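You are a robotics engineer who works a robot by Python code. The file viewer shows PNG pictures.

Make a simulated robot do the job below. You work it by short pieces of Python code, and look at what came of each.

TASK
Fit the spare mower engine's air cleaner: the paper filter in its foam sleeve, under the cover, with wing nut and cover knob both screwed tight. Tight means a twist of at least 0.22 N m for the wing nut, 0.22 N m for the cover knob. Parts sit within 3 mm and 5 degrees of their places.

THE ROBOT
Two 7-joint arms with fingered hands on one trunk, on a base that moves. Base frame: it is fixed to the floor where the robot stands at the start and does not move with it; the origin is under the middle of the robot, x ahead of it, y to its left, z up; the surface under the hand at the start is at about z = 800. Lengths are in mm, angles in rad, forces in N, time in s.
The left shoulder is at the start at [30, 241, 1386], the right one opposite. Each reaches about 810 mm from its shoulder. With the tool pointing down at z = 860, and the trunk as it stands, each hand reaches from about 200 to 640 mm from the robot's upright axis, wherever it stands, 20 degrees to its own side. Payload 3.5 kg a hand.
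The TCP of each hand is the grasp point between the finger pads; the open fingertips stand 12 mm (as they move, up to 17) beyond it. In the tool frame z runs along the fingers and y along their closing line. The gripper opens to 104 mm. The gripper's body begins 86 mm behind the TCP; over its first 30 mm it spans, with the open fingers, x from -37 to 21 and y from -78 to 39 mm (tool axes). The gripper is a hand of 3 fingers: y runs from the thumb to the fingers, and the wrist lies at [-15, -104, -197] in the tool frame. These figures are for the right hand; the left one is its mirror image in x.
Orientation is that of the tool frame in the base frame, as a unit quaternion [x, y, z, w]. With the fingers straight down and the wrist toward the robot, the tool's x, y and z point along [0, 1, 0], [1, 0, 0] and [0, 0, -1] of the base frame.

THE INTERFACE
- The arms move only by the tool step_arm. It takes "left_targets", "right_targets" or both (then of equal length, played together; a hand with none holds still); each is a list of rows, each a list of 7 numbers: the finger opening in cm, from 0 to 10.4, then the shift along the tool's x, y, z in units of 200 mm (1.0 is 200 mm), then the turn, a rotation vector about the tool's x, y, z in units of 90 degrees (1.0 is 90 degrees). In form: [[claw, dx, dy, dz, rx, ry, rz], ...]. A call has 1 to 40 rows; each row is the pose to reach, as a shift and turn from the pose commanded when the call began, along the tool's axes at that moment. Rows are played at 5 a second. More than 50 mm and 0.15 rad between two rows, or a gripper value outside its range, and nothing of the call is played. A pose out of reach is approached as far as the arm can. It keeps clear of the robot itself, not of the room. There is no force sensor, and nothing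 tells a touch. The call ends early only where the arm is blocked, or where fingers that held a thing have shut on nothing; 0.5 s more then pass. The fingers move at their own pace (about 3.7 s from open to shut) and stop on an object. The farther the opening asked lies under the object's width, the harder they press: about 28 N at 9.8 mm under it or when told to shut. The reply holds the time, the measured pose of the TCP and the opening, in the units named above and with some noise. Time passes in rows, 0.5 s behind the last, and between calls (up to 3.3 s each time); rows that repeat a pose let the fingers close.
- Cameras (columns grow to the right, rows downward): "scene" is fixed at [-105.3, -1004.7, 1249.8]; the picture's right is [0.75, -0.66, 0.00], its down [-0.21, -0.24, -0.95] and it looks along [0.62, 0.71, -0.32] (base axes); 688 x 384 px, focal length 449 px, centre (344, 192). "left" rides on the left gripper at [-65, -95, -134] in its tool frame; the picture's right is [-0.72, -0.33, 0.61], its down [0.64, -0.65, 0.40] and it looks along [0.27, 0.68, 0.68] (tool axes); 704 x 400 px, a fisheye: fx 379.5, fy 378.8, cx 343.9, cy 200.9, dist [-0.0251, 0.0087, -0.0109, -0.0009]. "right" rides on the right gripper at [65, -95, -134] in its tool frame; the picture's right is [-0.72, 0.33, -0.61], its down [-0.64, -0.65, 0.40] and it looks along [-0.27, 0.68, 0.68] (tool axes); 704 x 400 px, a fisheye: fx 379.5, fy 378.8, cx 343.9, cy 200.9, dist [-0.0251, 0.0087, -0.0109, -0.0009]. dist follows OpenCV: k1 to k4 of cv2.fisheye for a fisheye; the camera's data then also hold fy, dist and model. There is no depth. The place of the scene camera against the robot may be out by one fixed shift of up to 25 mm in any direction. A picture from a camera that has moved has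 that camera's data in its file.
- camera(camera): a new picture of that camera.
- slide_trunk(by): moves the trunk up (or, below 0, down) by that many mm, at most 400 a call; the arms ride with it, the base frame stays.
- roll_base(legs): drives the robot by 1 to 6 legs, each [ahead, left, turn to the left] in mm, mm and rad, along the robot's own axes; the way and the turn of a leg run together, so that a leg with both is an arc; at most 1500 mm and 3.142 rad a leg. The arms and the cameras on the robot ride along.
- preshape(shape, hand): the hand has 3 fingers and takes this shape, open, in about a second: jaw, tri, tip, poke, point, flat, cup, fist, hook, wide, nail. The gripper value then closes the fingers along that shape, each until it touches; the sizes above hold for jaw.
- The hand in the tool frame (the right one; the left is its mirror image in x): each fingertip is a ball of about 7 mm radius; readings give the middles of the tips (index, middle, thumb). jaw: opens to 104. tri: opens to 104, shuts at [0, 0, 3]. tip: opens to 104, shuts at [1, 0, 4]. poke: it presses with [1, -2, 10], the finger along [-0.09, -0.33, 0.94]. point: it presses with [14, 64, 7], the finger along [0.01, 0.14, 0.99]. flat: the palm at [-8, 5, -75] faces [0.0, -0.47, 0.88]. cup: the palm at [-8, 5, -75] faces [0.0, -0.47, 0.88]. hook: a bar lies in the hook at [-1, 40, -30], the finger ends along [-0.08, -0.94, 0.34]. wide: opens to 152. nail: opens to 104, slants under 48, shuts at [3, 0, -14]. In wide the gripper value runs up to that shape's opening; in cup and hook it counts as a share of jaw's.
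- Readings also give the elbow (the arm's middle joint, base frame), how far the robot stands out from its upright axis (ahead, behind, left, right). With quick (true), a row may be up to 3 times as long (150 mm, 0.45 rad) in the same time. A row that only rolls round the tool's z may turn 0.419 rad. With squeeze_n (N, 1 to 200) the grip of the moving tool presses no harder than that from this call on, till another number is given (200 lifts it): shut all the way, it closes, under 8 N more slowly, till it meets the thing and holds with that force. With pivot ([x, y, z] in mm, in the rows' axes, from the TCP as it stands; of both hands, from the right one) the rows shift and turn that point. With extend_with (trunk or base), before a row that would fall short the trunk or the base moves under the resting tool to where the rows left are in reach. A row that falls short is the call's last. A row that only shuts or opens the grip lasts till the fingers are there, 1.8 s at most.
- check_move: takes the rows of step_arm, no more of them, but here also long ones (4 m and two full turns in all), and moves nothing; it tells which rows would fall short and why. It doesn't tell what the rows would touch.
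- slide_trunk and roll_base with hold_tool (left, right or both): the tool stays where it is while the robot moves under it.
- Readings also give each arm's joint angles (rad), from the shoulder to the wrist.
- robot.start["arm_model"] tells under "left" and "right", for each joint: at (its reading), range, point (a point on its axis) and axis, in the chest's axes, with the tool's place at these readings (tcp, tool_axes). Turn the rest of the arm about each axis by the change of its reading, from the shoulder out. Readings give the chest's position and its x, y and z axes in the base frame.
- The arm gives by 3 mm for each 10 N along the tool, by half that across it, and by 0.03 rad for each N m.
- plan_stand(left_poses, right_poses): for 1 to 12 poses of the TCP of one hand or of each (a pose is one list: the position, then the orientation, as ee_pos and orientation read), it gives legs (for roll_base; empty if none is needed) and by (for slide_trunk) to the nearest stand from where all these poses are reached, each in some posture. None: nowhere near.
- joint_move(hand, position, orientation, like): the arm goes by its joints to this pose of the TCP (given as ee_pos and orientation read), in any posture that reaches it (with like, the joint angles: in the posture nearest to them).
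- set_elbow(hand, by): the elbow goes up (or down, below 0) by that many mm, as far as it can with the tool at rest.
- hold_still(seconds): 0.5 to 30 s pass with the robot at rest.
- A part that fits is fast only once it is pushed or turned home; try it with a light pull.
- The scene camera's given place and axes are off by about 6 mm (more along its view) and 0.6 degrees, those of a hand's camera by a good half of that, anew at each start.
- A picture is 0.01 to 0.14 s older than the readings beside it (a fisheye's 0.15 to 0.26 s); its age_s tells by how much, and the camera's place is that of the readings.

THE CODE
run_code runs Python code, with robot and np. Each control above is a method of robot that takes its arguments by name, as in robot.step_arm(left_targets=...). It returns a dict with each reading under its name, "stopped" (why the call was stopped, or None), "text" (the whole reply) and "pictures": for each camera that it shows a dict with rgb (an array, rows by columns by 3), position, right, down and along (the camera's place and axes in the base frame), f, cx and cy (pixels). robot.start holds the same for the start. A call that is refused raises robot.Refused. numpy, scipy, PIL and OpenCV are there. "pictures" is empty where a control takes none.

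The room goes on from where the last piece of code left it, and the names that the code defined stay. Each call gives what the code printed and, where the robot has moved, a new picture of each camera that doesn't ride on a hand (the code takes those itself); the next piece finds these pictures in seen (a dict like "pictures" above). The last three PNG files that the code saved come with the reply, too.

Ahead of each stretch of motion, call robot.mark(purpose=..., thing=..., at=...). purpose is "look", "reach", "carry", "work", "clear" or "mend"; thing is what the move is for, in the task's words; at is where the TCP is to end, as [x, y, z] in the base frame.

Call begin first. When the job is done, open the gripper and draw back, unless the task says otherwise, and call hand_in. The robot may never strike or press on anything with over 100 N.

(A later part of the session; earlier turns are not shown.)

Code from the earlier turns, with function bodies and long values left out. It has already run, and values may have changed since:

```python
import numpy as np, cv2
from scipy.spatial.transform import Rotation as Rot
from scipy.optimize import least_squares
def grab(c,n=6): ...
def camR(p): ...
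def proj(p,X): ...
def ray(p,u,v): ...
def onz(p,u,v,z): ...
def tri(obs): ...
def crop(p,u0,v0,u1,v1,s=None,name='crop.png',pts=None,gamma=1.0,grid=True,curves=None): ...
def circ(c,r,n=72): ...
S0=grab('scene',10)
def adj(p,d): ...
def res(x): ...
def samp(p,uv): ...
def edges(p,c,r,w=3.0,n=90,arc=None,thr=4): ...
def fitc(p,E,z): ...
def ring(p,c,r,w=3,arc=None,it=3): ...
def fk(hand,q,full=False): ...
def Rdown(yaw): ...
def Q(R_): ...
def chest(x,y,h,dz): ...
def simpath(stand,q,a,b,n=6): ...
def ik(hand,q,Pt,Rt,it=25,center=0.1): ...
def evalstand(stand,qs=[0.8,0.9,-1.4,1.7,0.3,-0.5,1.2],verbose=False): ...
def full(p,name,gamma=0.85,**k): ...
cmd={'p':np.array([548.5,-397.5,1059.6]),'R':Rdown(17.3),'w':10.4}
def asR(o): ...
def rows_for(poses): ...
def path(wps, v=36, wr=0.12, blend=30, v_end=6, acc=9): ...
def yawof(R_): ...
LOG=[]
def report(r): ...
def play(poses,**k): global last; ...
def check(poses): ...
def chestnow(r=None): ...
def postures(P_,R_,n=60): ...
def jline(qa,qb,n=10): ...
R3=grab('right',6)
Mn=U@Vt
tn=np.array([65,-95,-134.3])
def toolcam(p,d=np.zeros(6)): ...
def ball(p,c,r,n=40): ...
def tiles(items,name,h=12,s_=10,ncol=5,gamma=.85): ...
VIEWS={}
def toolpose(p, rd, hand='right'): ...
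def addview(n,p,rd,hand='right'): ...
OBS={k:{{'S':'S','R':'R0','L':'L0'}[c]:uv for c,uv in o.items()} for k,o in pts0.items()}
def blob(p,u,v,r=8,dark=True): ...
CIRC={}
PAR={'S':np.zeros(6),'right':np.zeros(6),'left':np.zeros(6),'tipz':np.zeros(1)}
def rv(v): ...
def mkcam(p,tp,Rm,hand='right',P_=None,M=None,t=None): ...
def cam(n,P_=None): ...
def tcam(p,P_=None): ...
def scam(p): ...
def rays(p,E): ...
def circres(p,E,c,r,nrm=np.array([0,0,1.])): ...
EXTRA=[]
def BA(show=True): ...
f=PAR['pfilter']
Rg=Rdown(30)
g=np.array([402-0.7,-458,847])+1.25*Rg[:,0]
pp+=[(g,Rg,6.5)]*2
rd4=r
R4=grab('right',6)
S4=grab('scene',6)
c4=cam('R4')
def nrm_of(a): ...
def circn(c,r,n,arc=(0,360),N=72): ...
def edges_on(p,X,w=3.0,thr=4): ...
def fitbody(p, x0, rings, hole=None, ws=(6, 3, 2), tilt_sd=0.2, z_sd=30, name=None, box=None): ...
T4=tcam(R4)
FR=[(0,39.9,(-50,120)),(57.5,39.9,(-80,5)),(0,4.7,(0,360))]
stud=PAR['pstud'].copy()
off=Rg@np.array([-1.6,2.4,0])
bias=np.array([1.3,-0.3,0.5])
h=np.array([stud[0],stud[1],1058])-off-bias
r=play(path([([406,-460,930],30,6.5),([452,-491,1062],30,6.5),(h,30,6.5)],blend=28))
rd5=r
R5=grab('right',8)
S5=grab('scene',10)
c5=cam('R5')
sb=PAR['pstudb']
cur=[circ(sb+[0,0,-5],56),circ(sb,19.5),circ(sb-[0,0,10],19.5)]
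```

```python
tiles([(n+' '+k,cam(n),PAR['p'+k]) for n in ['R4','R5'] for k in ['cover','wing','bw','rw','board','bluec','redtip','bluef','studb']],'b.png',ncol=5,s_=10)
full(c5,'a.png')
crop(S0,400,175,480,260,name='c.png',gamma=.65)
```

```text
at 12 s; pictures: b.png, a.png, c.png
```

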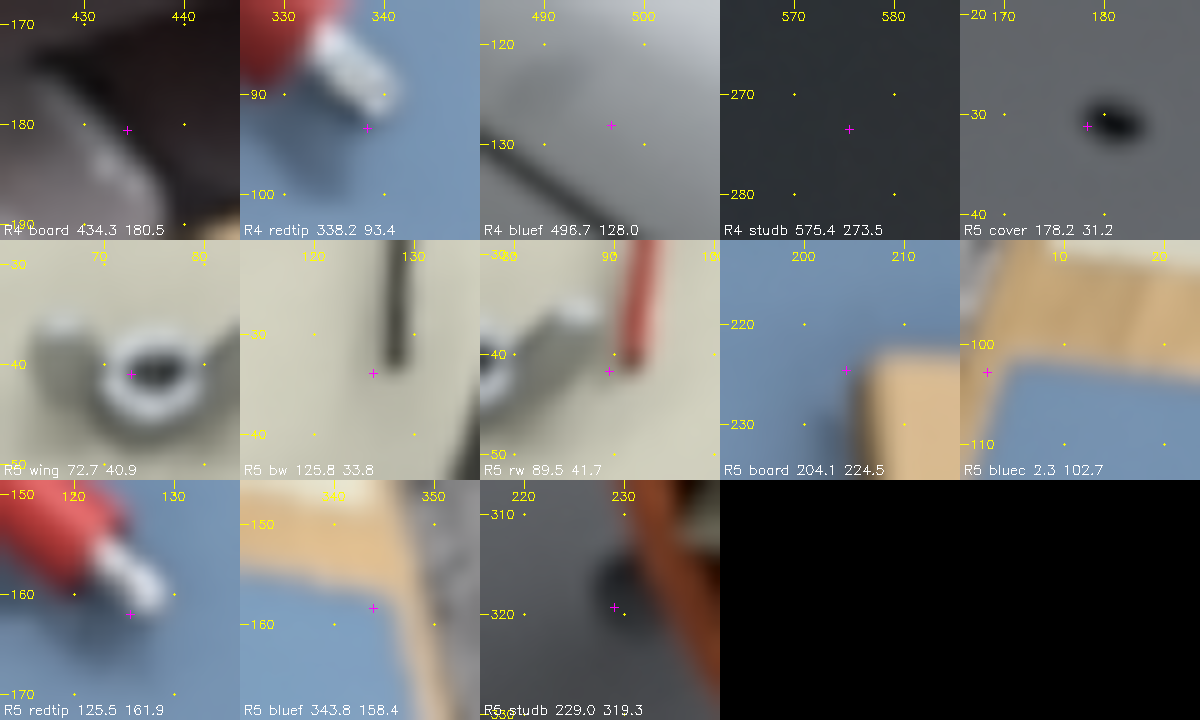

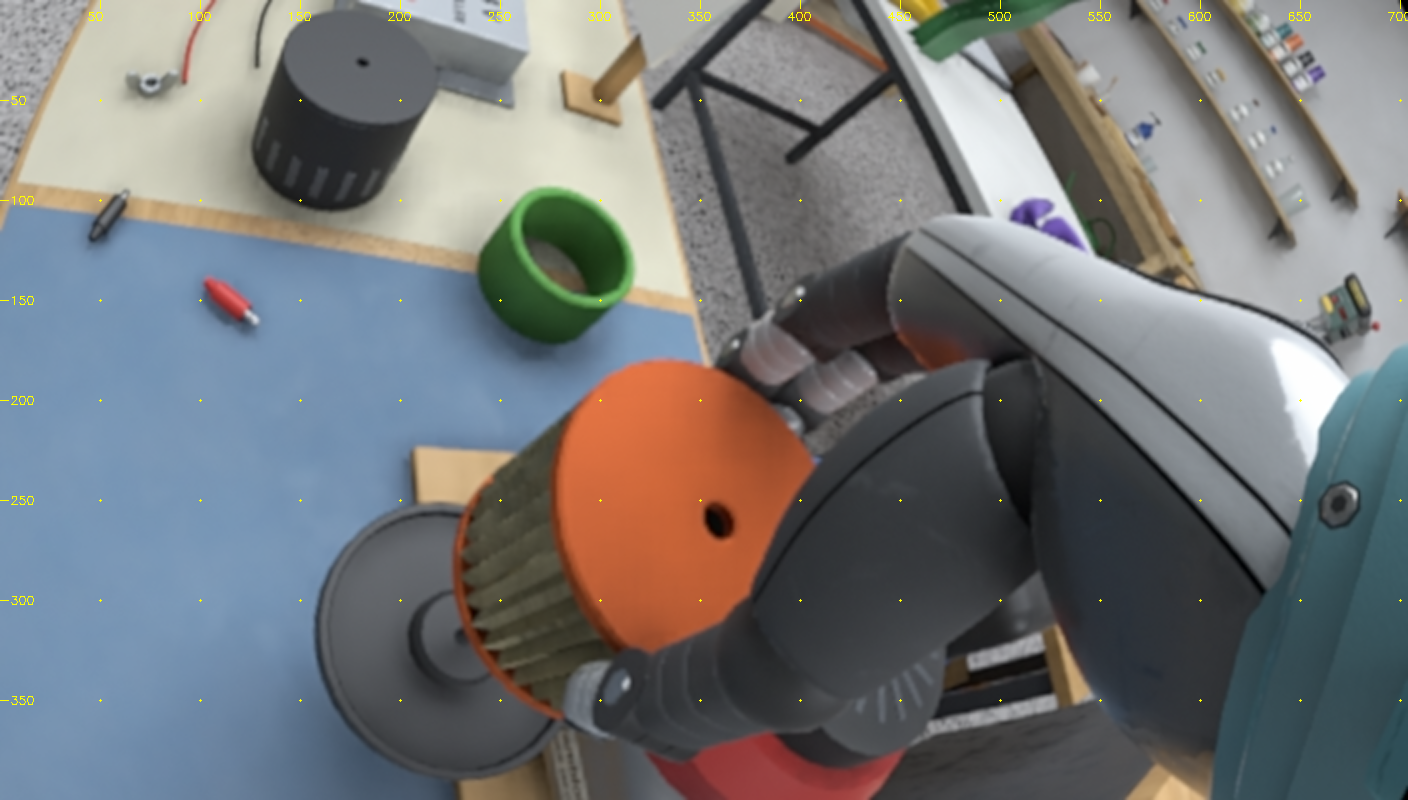

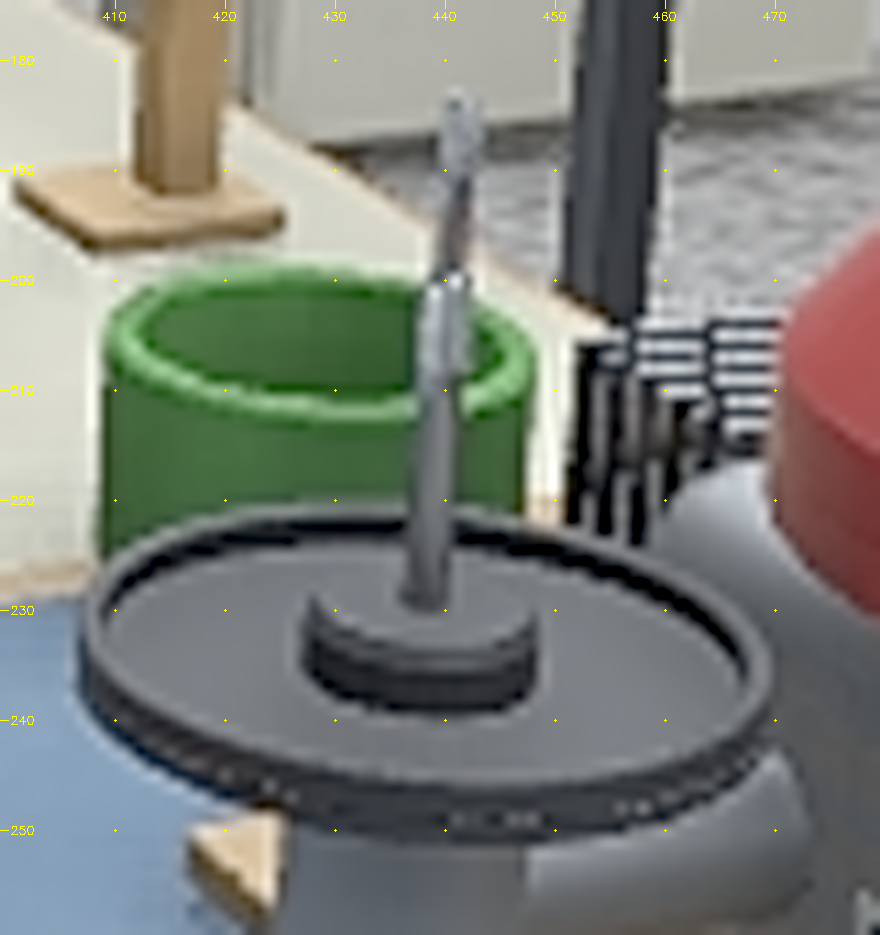

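```python
OBS['cover']['R5']=blob(R5,181,31,7);OBS['wing']['R5']=(74.8,40.8);OBS['bw']['R5']=(128,33.6);OBS['rw']['R5']=(91.6,41.4)
OBS['board']['R5']=(206.5,222.7);OBS['bluec']['R5']=(4.1,101.5);OBS['redtip']['R5']=(128.4,161.0);OBS['redtip']['R4']=(340,90.7);OBS['bluef']['R5']=(345.8,157.3);OBS['studb']['R5']=(231.3,317.7)
BA(show=['S','right','vR5','pstudb','pstud','pfilter'])
sb=PAR['pstudb']
def arcs_for(p,c,half,far=True):
    az=np.degrees(np.arctan2(*(np.array(c)-p['position'])[1::-1]))+(0 if far else 180);return (az-half,az+half)
Z=np.array([0,0,1.])
cS=cam('S');c5=cam('R5');c0=cam('R0')
az5=np.degrees(np.arctan2(*(sb-c5['position'])[1::-1]));print(az5)
def rimobs(dz1,r1,dz2,r2,w):
    top={'S':edges_on(cS,circn(sb+[0,0,dz1],r1,Z,(5,115),30),w),
     'R5':np.vstack([edges_on(c5,circn(sb+[0,0,dz1],r1,Z,a,14),w) for a in [(az5+60,az5+92),(az5-97,az5-70)]]),
     'R0':np.vstack([edges_on(c0,circn(sb+[0,0,dz1],r1,Z,a,12),w) for a in [(38,62),(-125,-85)]])}
    bot={'S':edges_on(cS,circn(sb+[0,0,dz2],r2,Z,(150,260),30),w),
     'R5':edges_on(c5,circn(sb+[0,0,dz2],r2,Z,(az5+115,az5+235),40),w),
     'R0':np.vstack([edges_on(c0,circn(sb+[0,0,dz2],r2,Z,a,12),w) for a in [(85,130),(185,220)]])}
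    CIRC['rimtop']=dict(pt='studb',dz=(dz1,3),r=r1,obs=top);CIRC['rimbot']=dict(pt='studb',dz=(dz2,3),r=r2,obs=bot)
rimobs(-6,55.5,-14,55.5,2.5)
EXTRA.append(lambda P_:[(P_['crimtop'][1]-P_['crimbot'][1])/0.2])
BA(show=['S','right','vR5','pstudb','pstud','pfilter','crimtop','crimbot','cftop','pbluec'])
sb=PAR['pstudb'];rimobs(*PAR['crimtop'],*PAR['crimbot'],1.5)
BA(show=['S','right','vR5','pstudb','pstud','pfilter','crimtop','crimbot','cftop','pbluec'])
sb=PAR['pstudb'];c5=cam('R5');s5=scam(S5)
cur=[circ(sb+[0,0,PAR[k][0]],PAR[k][1]) for k in ('crimtop','crimbot')]
# filter from both cameras
def fit2(cams_rings,x0,r0,ws=(3,2,1.5),tilt_sd=.03):
    x=np.array([*x0,r0])
    for w in ws:
        n=nrm_of(x[3:5]);Es=[edges_on(p,circn(x[:3]+h*n,r_ or x[5],n,arc,max(6,int(abs(arc[1]-arc[0])/5))),w) for p,h,r_,arc in cams_rings]
        def res(x):
            n=nrm_of(x[3:5]);return np.concatenate([circres(p,E,x[:3]+h*n,r_ or x[5],n) for E,(p,h,r_,arc) in zip(Es,cams_rings) if len(E)]+[x[3:5]/tilt_sd])
        s=least_squares(res,x,loss='soft_l1',f_scale=.4,x_scale=[1,1,1,.02,.02,1]);x=s.x
    print('fit2',x[:3].round(2),'tilt',np.degrees(x[3:5]).round(2),'r',x[5].round(2),'res',np.median(np.abs(s.fun)).round(2),[len(E) for E in Es]);return x
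def filtfit(c5,s5,z):
    return fit2([(c5,0,None,(az5+8,az5+100)),(c5,0,4.5,(0,360)),(c5,-57,None,(az5+120,az5+195)),(s5,0,None,(-50,20)),(s5,0,None,(70,120)),(s5,-57,None,(140,200)),(s5,-57,None,(232,300))],[sb[0],sb[1]+1.5,z,0,0],39.9)
x=filtfit(c5,s5,1072)
print('hole - stud',x[:2]-sb[:2],'top above TCP cmd',x[2]-cmd['p'][2])
n=nrm_of(x[3:5]);cur+=[circn(x[:3],x[5],n),circn(x[:3]-57*n,x[5],n),circn(x[:3],4.5,n,N=20)]
crop(c5,140,160,430,400,name='a.png',gamma=.7,curves=[proj(c5,c) for c in cur])
crop(s5,390,130,500,260,name='b.png',gamma=.8,curves=[proj(s5,c) for c in cur])
```

```text
cost 46.6 351
S [ 8.8  9.5 -4.6] [-4.2 -1.9 12. ] +- [3.7 2.9 3.8]
right [-0.3 -1.9 -0.7] [ 2.3  0.3 -3.2] +- [0.9 0.8 1.7]
pfilter [ 402.6 -457.3  862.6] [] +- [1.1 0.7 2. ]
pstud [ 521.6 -534.9 1003. ] [] +- [1.3 0.7 2. ]
pstudb [ 521.6 -534.9  915.9] [] +- [1.3 0.7 2.1]
vR5 [-1.7  0.2 -0.4] [0.1 1.5 0.7] +- [0.6 0.4 0.5]
-4.458508635905126
cost 128.4 510
S [11.9 14.3  1.5] [-10.9   1.1  12. ] +- [3.7 2.7 3.6]
right [-0.6 -2.  -0.4] [ 1.   0.2 -3.7] +- [0.9 0.9 1.7]
pfilter [ 402.2 -457.5  864.3] [] +- [1.1 0.7 2.1]
pstud [ 520.9 -534.4 1005. ] [] +- [1.2 0.7 2. ]
pstudb [ 520.9 -534.4  918. ] [] +- [1.2 0.7 2.1]
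pbluec [ 385.6 -214.4  803.6] [] +- [1.1 0.9 2. ]
cftop [-0.  39.5] [] +- [0.1 0.2]
vR5 [-1.3  0.3 -1.8] [1.3 1.2 1. ] +- [0.6 0.4 0.7]
crimtop [-7.7 56.2] [] +- [0.6 0.3]
crimbot [-15.4  56. ] [] +- [0.7 0.3]
cost 68.9 483
S [ 9.3  9.9 -3.2] [-5.7 -1.6 12.5] +- [3.6 2.7 3.6]
right [-0.3 -1.9 -0.7] [ 2.2  0.1 -3.3] +- [0.9 0.8 1.7]
pfilter [ 402.5 -457.3  863. ] [] +- [1.1 0.7 2. ]
pstud [ 521.6 -534.8 1003.5] [] +- [1.2 0.7 2. ]
pstudb [ 521.6 -534.8  916.2] [] +- [1.2 0.7 2. ]
pbluec [ 385.2 -214.2  803.5] [] +- [1.1 0.9 2. ]
cftop [-0.  39.7] [] +- [0.1 0.2]
vR5 [-1.6  0.2 -0.6] [0.5 1.4 0.7] +- [0.6 0.4 0.5]
crimtop [-7.7 57. ] [] +- [0.6 0.2]
crimbot [-15.5  56.8] [] +- [0.7 0.3]
fit2 [ 520.84 -533.16 1071.16] tilt [-1.67 -0.45] r 39.25 res 0.44 [17, 72, 14, 14, 10, 12, 12]
hole - stud [-0.71667202  1.63761378] top above TCP cmd 13.655425381280338
at 12 s; pictures: a.png, b.png
```

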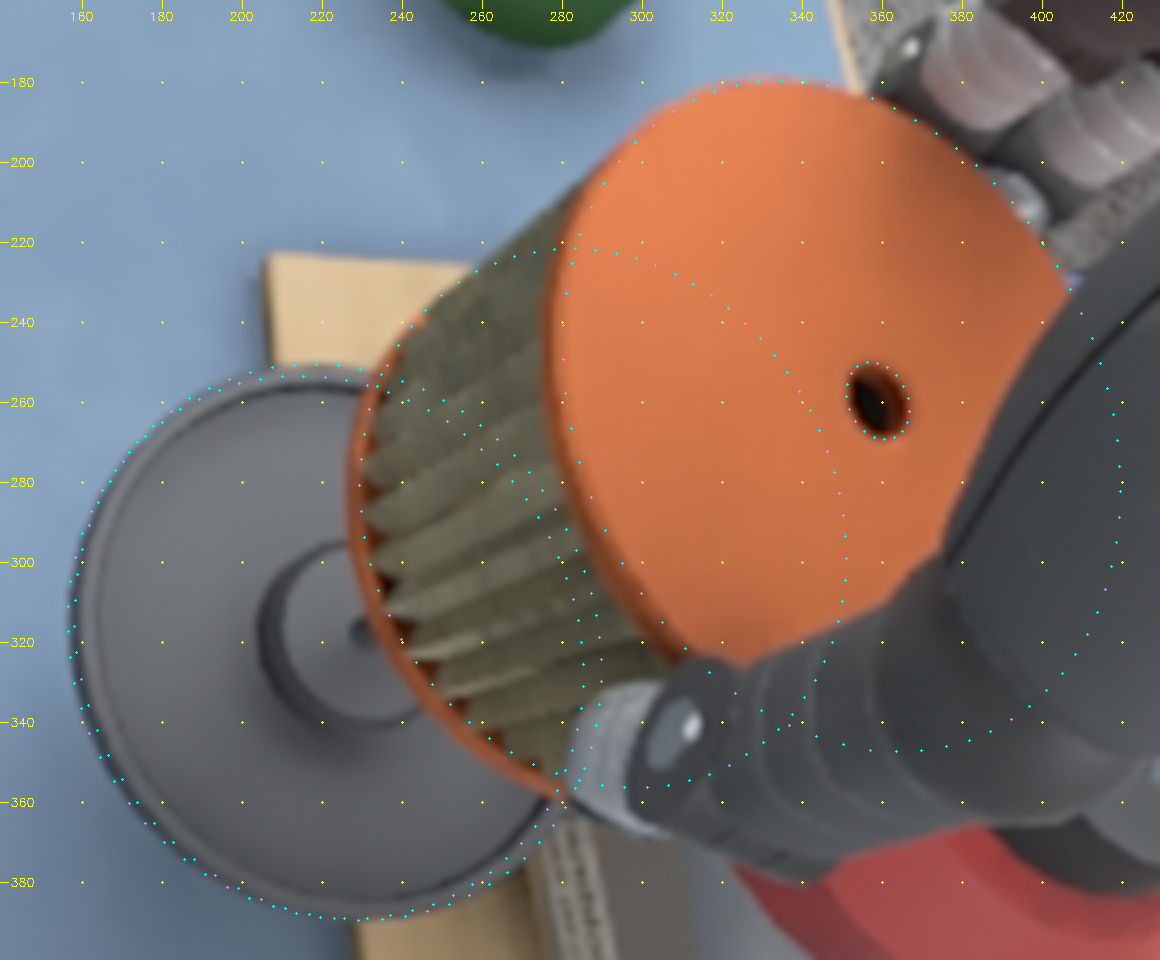

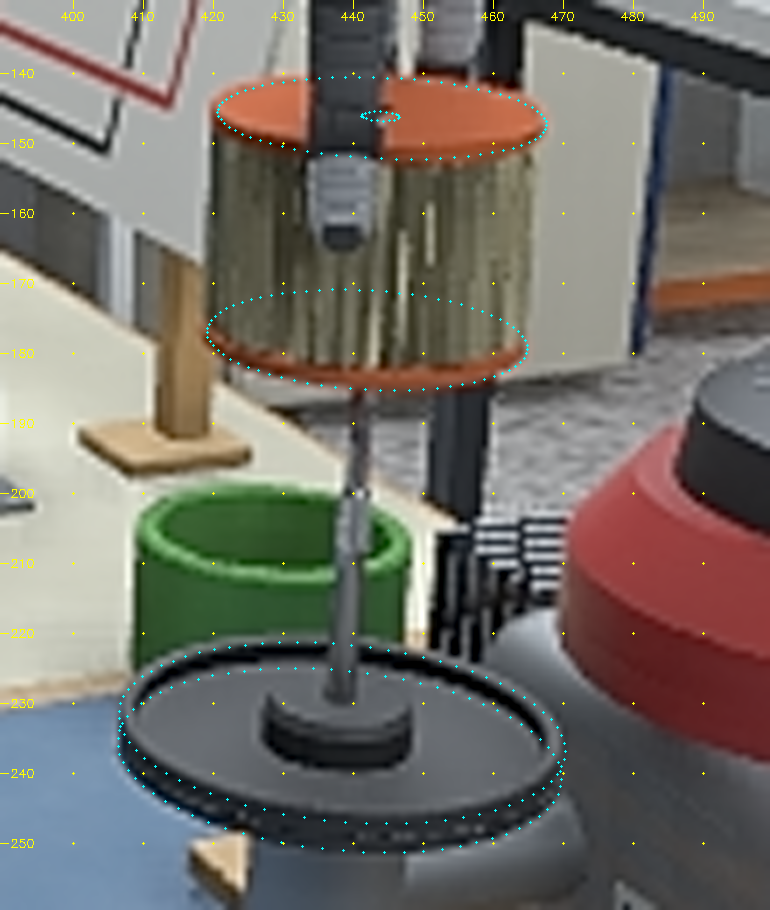

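```python
h2=cmd['p']+[0.4,-1.2,0];h2[2]=997
r=play(path([(h2,30,6.5)],v=16,v_end=4,acc=4))
rd6=r;R6=grab('right',8);S6=grab('scene',10);addview('R6',R6,rd6)
tiles([(n+' '+k,cam(n),PAR['p'+k]) for n in ['R6'] for k in ['cover','wing','bw','rw','board','bluec','redtip','bluef']],'b.png',ncol=4,s_=10)
c6=cam('R6');s6=scam(S6)
x=filtfit(c6,s6,1011);print('hole - stud',x[:2]-sb[:2])
cur=[circ(sb+[0,0,PAR[k][0]],PAR[k][1]) for k in ('crimtop','crimbot')]
n=nrm_of(x[3:5]);cur+=[circn(x[:3],x[5],n),circn(x[:3]-57*n,x[5],n),circn(x[:3],4.5,n,N=20)]
crop(c6,140,160,430,400,name='a.png',gamma=.7,curves=[proj(c6,c) for c in cur])
crop(s6,390,150,500,260,name='c.png',gamma=.8,curves=[proj(s6,c) for c in cur])
```

```text
t 14.1 stopped None cmd [ 517.9 -536.8  997. ] 30.0 pos-cmd [1.9 1.2 1.2] fk-cmd [2. 0. 2.]
  rot err mrad [-1.  -1.7 -0. ] fk [ 1.1 -0.7 -0.6] width 71.1 [[5.9, 43.4, 4.1], [-11.0, 42.9, 3.6], [0.4, -43.2, 2.9]]
  q [0.435, 2.255, -1.223, 1.876, 0.143, 0.475, 1.477] elbow [244.4, -537.2, 1386.5] chest [123.0, -60.4, 1227.8]
  NOTE ["right joints allow a turn about the tool's z of: [3.84, -6.283]"]
fit2 [ 521.38 -536.48 1013.48] tilt [ 0.23 -0.04] r 40.22 res 0.31 [17, 72, 15, 14, 10, 12, 10]
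hole - stud [-0.17760963 -1.68156969]
at 14 s; pictures: scene, b.png, a.png, c.png
```

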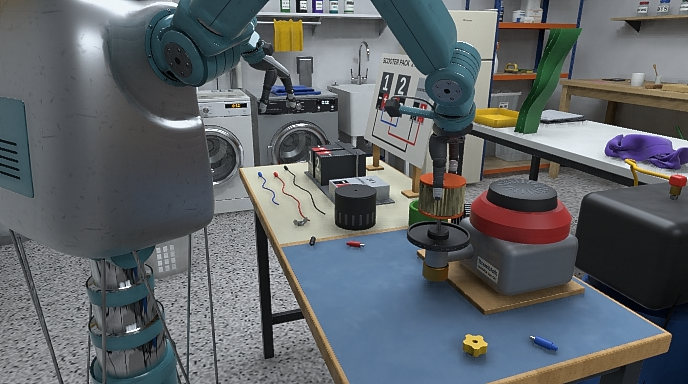

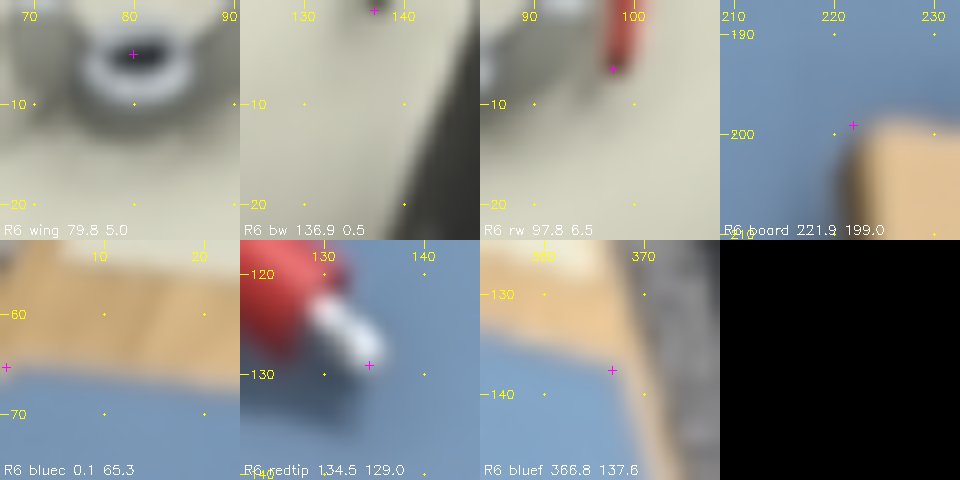

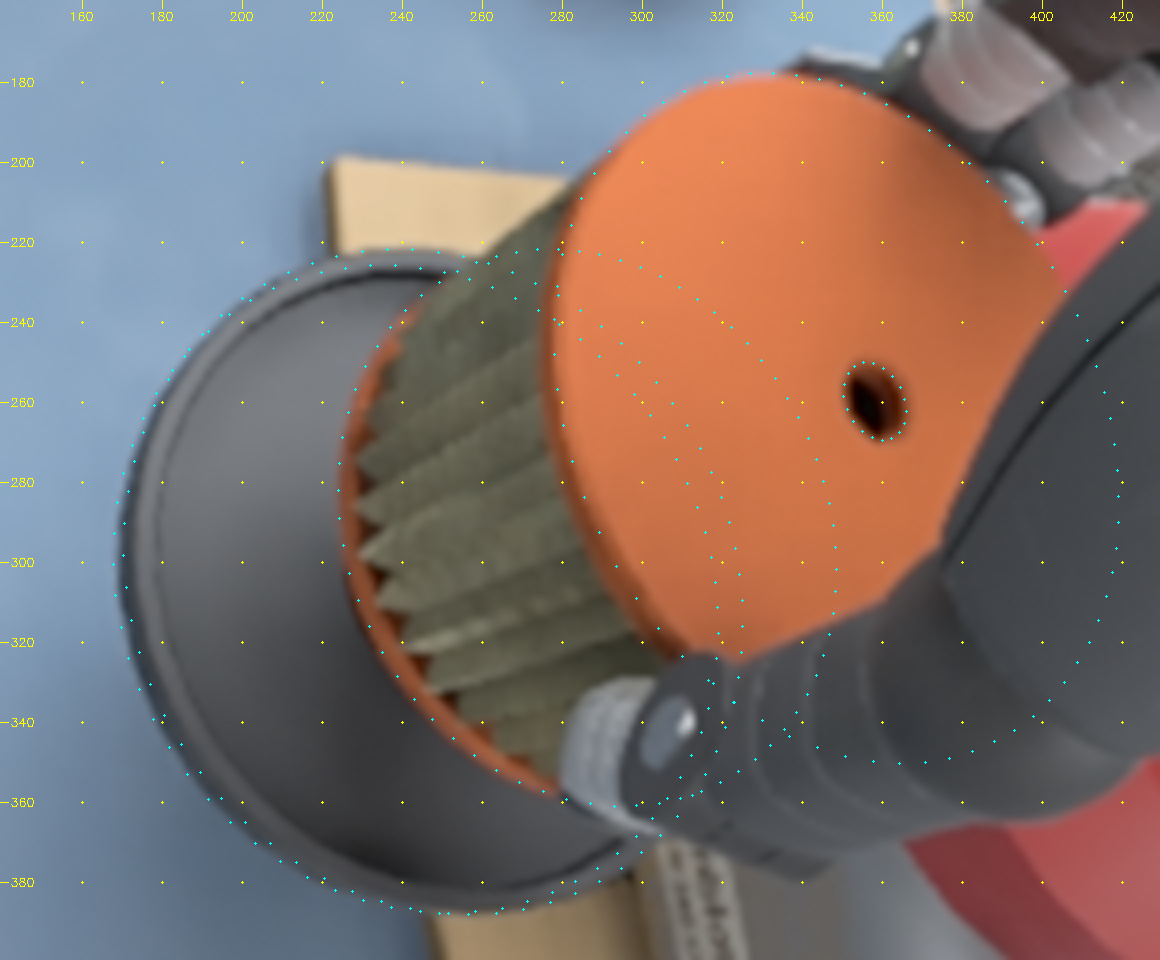

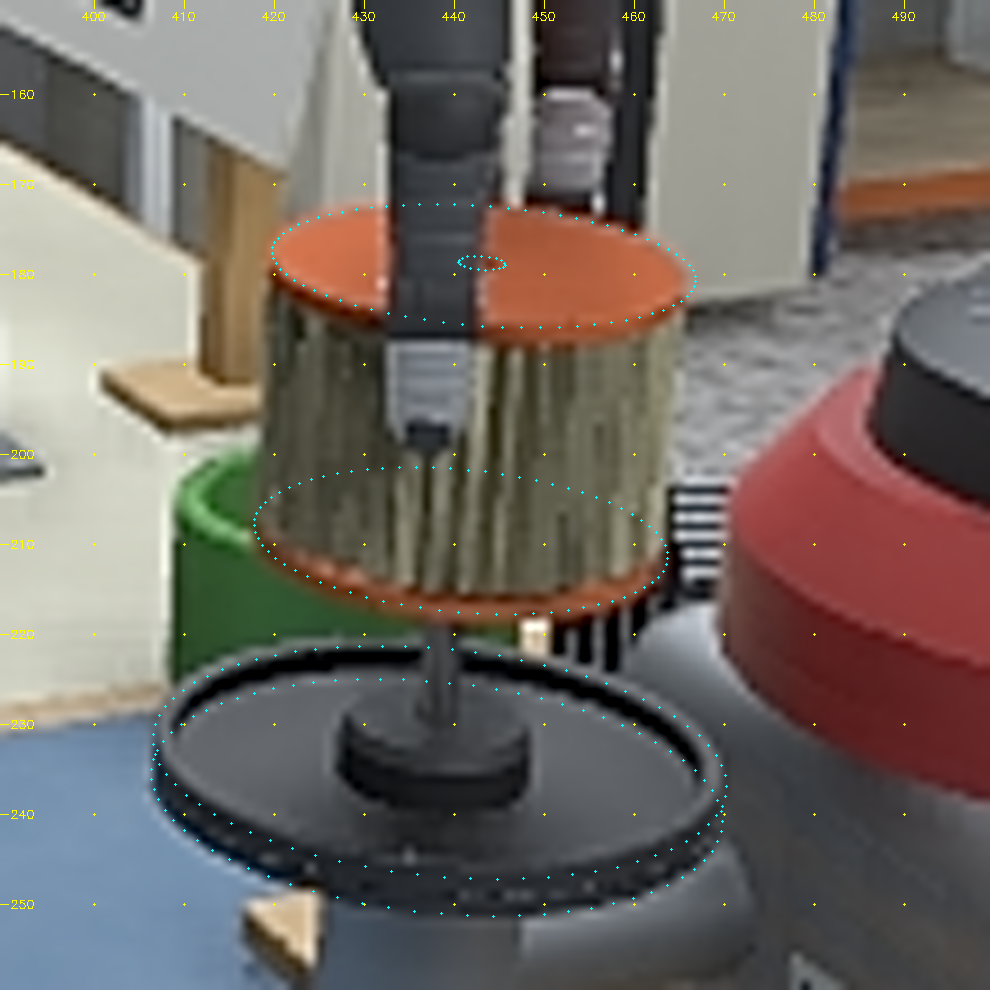

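```python
OBS['wing']['R6']=(80.3,5.2);OBS['rw']['R6']=(98.2,6.4);OBS['board']['R6']=(223.0,198.4);OBS['redtip']['R6']=(135.2,128.9);OBS['bluef']['R6']=(367.1,136.8)
def addrim(n,top=((60,92),(-97,-70)),bot=((115,235),),w=1.5):
    c=cam(n);sb=PAR['pstudb'];az=np.degrees(np.arctan2(*(sb-c['position'])[1::-1]))
    for k,arcs in (('rimtop',top),('rimbot',bot)):
        if not arcs: continue
        dz,r_=PAR['c'+k];E=np.vstack([edges_on(c,circn(sb+[0,0,dz],r_,Z,(az+a,az+b),max(6,int((b-a)/3))),w) for a,b in arcs])
        if len(E)>3: CIRC[k]['obs'][n]=E
addrim('R6',top=((75,95),(-105,-85)),w=2)
BA(show=['S','right','vR5','vR6','pstudb','crimtop','crimbot'])
sb=PAR['pstudb']
for n_,S_,z in (('R5',S5,1072),('R6',S6,1013)):
    x=filtfit(cam(n_),scam(S_),z);print('hole - stud',x[:2]-sb[:2])
print(blob(R4,359,259,16),blob(R5,359,259,16),blob(R6,359,259,16))
```

```text
cost 79.0 551
S [ 9.4  9.8 -3.6] [-6. -3. 13.] +- [3.6 2.5 3.5]
right [-0.4 -1.9 -0.6] [ 1.7  0.3 -3.8] +- [0.8 0.8 1.7]
pstudb [ 521.7 -534.8  916.6] [] +- [1.1 0.6 2. ]
vR5 [-1.6  0.2 -0.5] [0.3 1.  0.9] +- [0.5 0.4 0.4]
crimtop [-7.6 57. ] [] +- [0.6 0.2]
crimbot [-15.6  56.8] [] +- [0.7 0.3]
vR6 [-0.3  0.2 -0.4] [ 0.2  0.7 -0.4] +- [0.4 0.4 0.4]
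fit2 [ 520.9  -533.18 1071.39] tilt [-1.71 -0.52] r 39.18 res 0.45 [17, 72, 14, 13, 10, 12, 12]
hole - stud [-0.82827267  1.62359422]
fit2 [ 520.8  -536.32 1013.46] tilt [ 0.2  -0.05] r 40.08 res 0.38 [18, 72, 15, 13, 10, 12, 13]
hole - stud [-0.92986471 -1.52022063]
(np.float64(359.45942346388586), np.float64(259.61557069960315)) (np.float64(359.02744569655397), np.float64(259.9200555283358)) (np.float64(358.48043897637194), np.float64(260.0723896540059))
at 14 s; pictures: none, as the robot has not moved
```

```python
h3=cmd['p']+[0.5,1.5,-3];h4=h3.copy();h4[2]=974
r=play([(h3,Rg,6.5)]+[(np.array([h3[0],h3[1],z]),Rg,6.5) for z in (990,986,982,978,974)])
rd7=r;R7=grab('right',8);S7=grab('scene',10);addview('R7',R7,rd7)
c7=cam('R7');s7=scam(S7)
x=filtfit(c7,s7,990);print('hole - stud',x[:2]-sb[:2])
n=nrm_of(x[3:5]);cur=[circn(x[:3],4.5,n,N=20),circ(PAR['pstud'],2.5,16)]
crop(c7,330,225,400,290,name='a.png',gamma=.7,curves=[proj(c7,c) for c in cur])
crop(s7,390,150,500,260,name='c.png',gamma=.8)
```

```text
t 15.7 stopped None cmd [ 518.4 -535.3  974. ] 30.0 pos-cmd [ 2.  -1.5 -0.4] fk-cmd [ 2.2 -1.5  0.9]
  rot err mrad [-1.  -1.7 -0. ] fk [-0.5 -0.1  0.1] width 71.1 [[5.9, 43.4, 4.1], [-11.0, 42.9, 3.6], [0.4, -43.2, 2.9]]
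  q [0.447, 2.192, -1.251, 1.864, 0.141, 0.431, 1.442] elbow [252.6, -546.2, 1372.3] chest [123.1, -60.6, 1227.7]
  NOTE ["right joints allow a turn about the tool's z of: [2.793, -2.094]"]
fit2 [ 520.68 -533.62  990.  ] tilt [-2.48  2.51] r 40.8 res 0.44 [4, 40, 9, 14, 10, 12, 12]
hole - stud [-1.0505485   1.18783623]
at 16 s; pictures: scene, a.png, c.png
```

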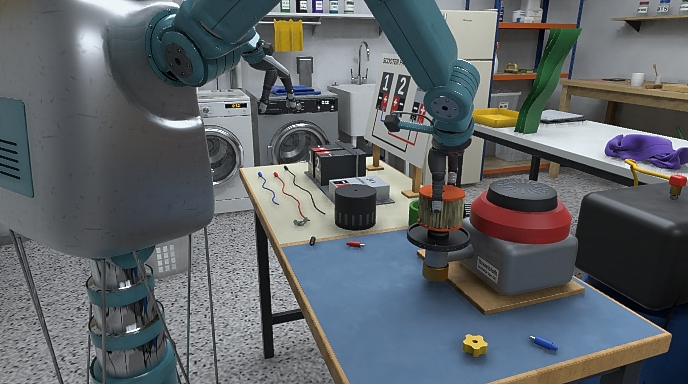

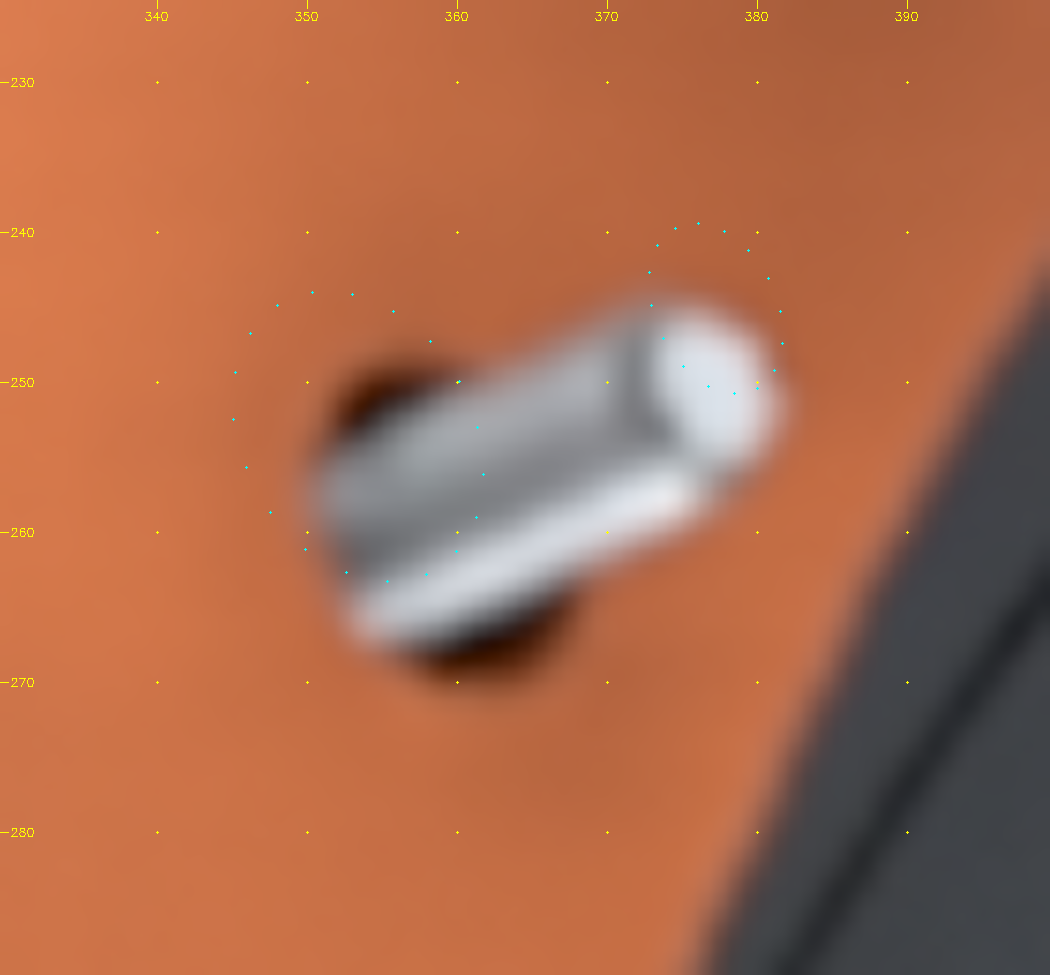

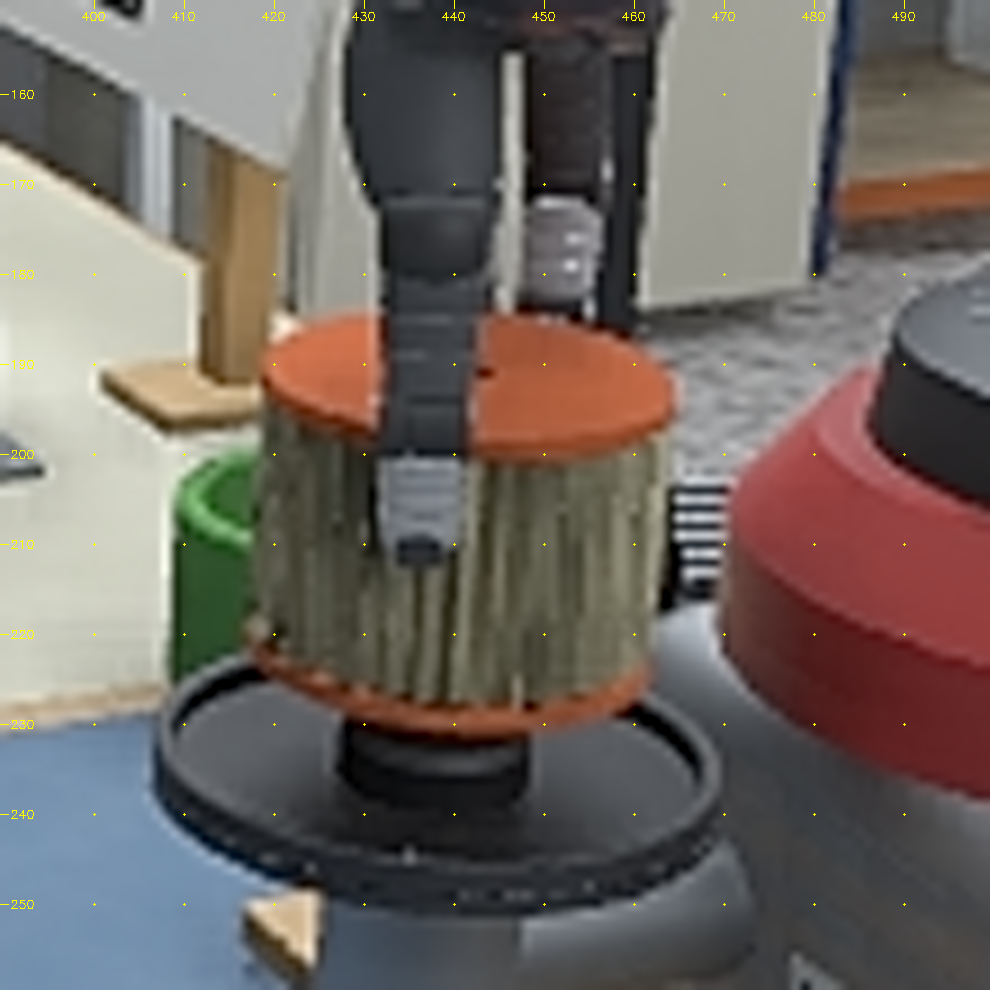

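```python
tiles([(n+' '+k,cam(n),PAR['p'+k]) for n in ['R7'] for k in ['board','redtip','bluef']],'b.png',ncol=3,s_=12)
for i,n_ in enumerate(['R3','R4','R5','R6','R7']):
    cm,rd=LOG[i];p=VIEWS[n_]['p'];Rc=camR(p).T@Mn
    print(n_,'cam-derived tcp-cmd',(p['position']-Rc@tn-cm['p']).round(1),'rot',(1000*Rot.from_matrix(Rc@cm['R'].T).as_rotvec()).round(1),'ee-cmd',(np.array(rd['right_ee_pos'])-cm['p']).round(1),'BA',(VIEWS[n_]['tp']+PAR.get('v'+n_,np.zeros(6))[:3]-cm['p']).round(1),rd['robot x, y, heading'],rd['left_ee_pos'],rd['chest axes'][0])
cur=[circ(sb+[0,0,PAR[k][0]],PAR[k][1]) for k in ('crimtop','crimbot')]
crop(c7,140,160,430,400,name='a.png',gamma=.7,curves=[proj(c7,c) for c in cur])
```

```text
R3 cam-derived tcp-cmd [2.6 0.5 0.5] rot [ 1.2 -2.4 -0.3] ee-cmd [ 1.1  0.9 -0.2] BA [2.9 1.1 1.5] [88.6, -72.6, 0.302] [546.0, 29.1, 1071.2] [0.9488, 0.2955, -0.1113]
R4 cam-derived tcp-cmd [2.7 0.3 0.6] rot [ 1.3 -2.  -0.2] ee-cmd [ 1.9 -0.3  0.3] BA [ 2.2 -0.7 -0.1] [88.6, -72.6, 0.302] [546.1, 29.3, 1071.1] [0.9488, 0.2954, -0.1116]
R5 cam-derived tcp-cmd [ 2.7  1.5 -0.8] rot [ 0.8  1.7 -2.3] ee-cmd [ 1.7  2.9 -0.7] BA [ 0.7  2.5 -1.2] [88.6, -72.6, 0.302] [546.0, 29.4, 1071.2] [0.9489, 0.2954, -0.1112]
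R6 cam-derived tcp-cmd [ 2.  -0.8  0.3] rot [ 0.3 -0.7 -0.6] ee-cmd [1.9 1.2 1.2] BA [1.7 0.4 0.4] [88.6, -72.6, 0.302] [546.1, 29.4, 1071.1] [0.9489, 0.2955, -0.1113]
R7 cam-derived tcp-cmd [ 2.2 -2.3 -0.2] rot [ 1.2  0.3 -0.8] ee-cmd [ 2.  -1.5 -0.4] BA [ 2.2 -1.9 -0.3] [88.6, -72.6, 0.302] [546.2, 29.3, 1071.1] [0.9488, 0.2955, -0.1114]
at 16 s; pictures: b.png, a.png
```

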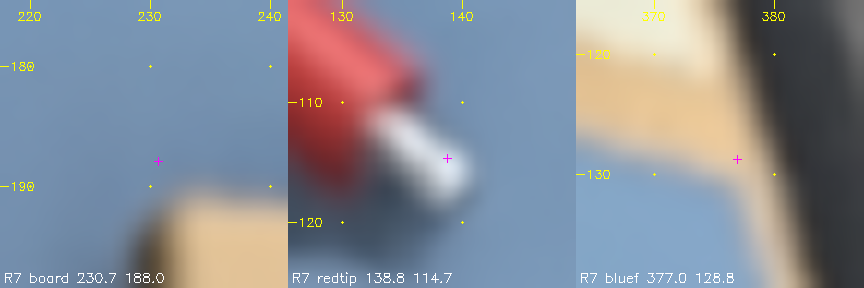

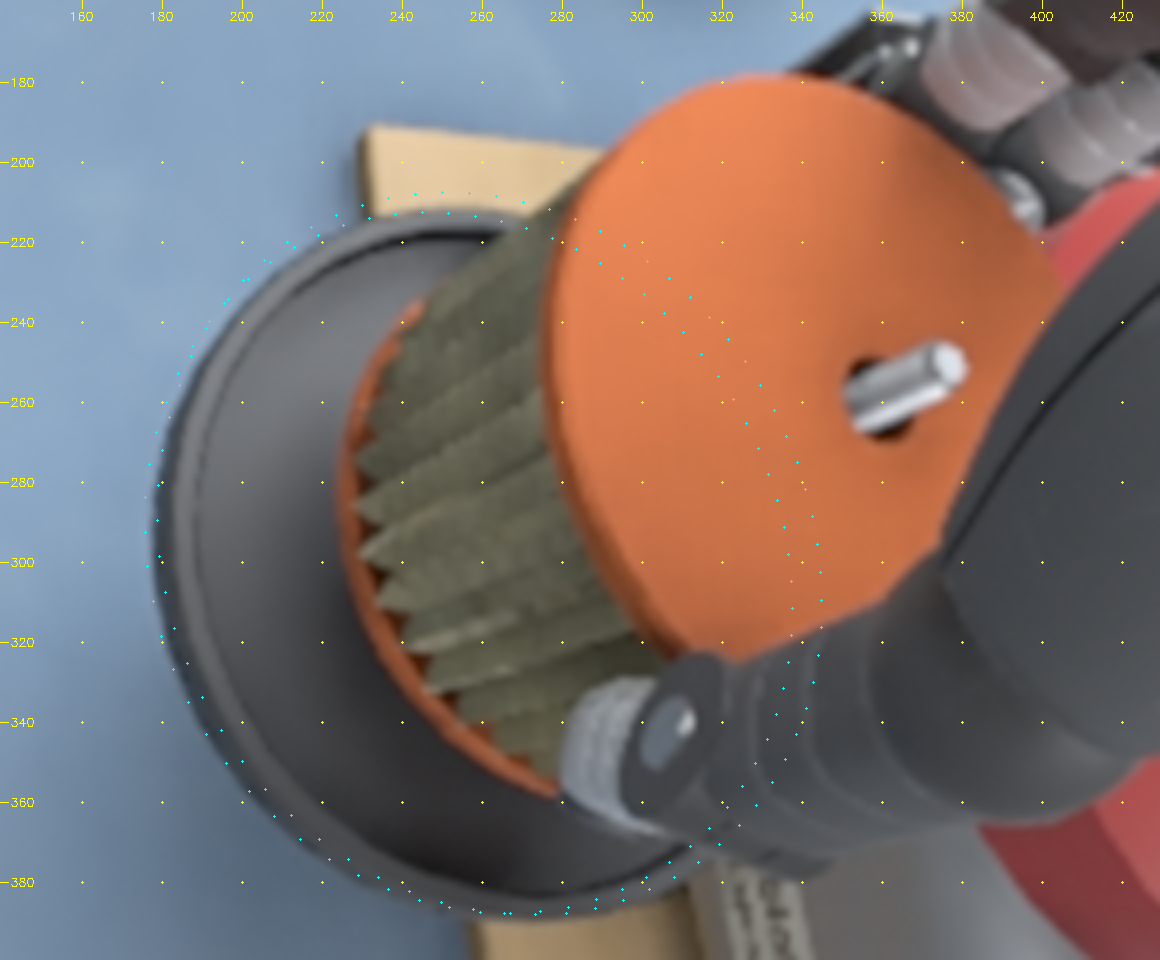

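```python
r=play([(np.array([h3[0]+.2,h3[1],z]),Rg,6.5) for z in (969,963,958,954,950,947,944.5,943.5)])
rd8=r;R8=grab('right',8);S8=grab('scene',10);addview('R8',R8,rd8)
c8=cam('R8');s8=scam(S8)
cur=[circ(sb+[0,0,PAR[k][0]],PAR[k][1]) for k in ('crimtop','crimbot')]+[circ([sb[0],sb[1],z],39.8) for z in (904.5,961.5)]
crop(c8,170,150,450,400,name='a.png',gamma=.7,curves=[proj(c8,c) for c in cur])
crop(s8,390,170,500,260,name='c.png',gamma=.8,curves=[proj(s8,c) for c in cur])
```

```text
t 17.6 stopped None cmd [ 518.6 -535.3  943.5] 30.0 pos-cmd [1.9 0.1 3.5] fk-cmd [1.3 1.1 3.9]
  rot err mrad [-0.3 -4.5 -0. ] fk [ 0.6 -2.2  1.1] width 71.4 [[5.9, 43.4, 4.1], [-11.0, 42.9, 3.6], [0.0, -43.0, 3.5]]
  q [0.475, 2.119, -1.295, 1.847, 0.143, 0.386, 1.396] elbow [254.0, -556.2, 1351.1] chest [122.6, -59.3, 1227.1]
  NOTE ["right joints allow a turn about the tool's z of: [2.967, -6.283]"]
at 18 s; pictures: scene, a.png, c.png
```

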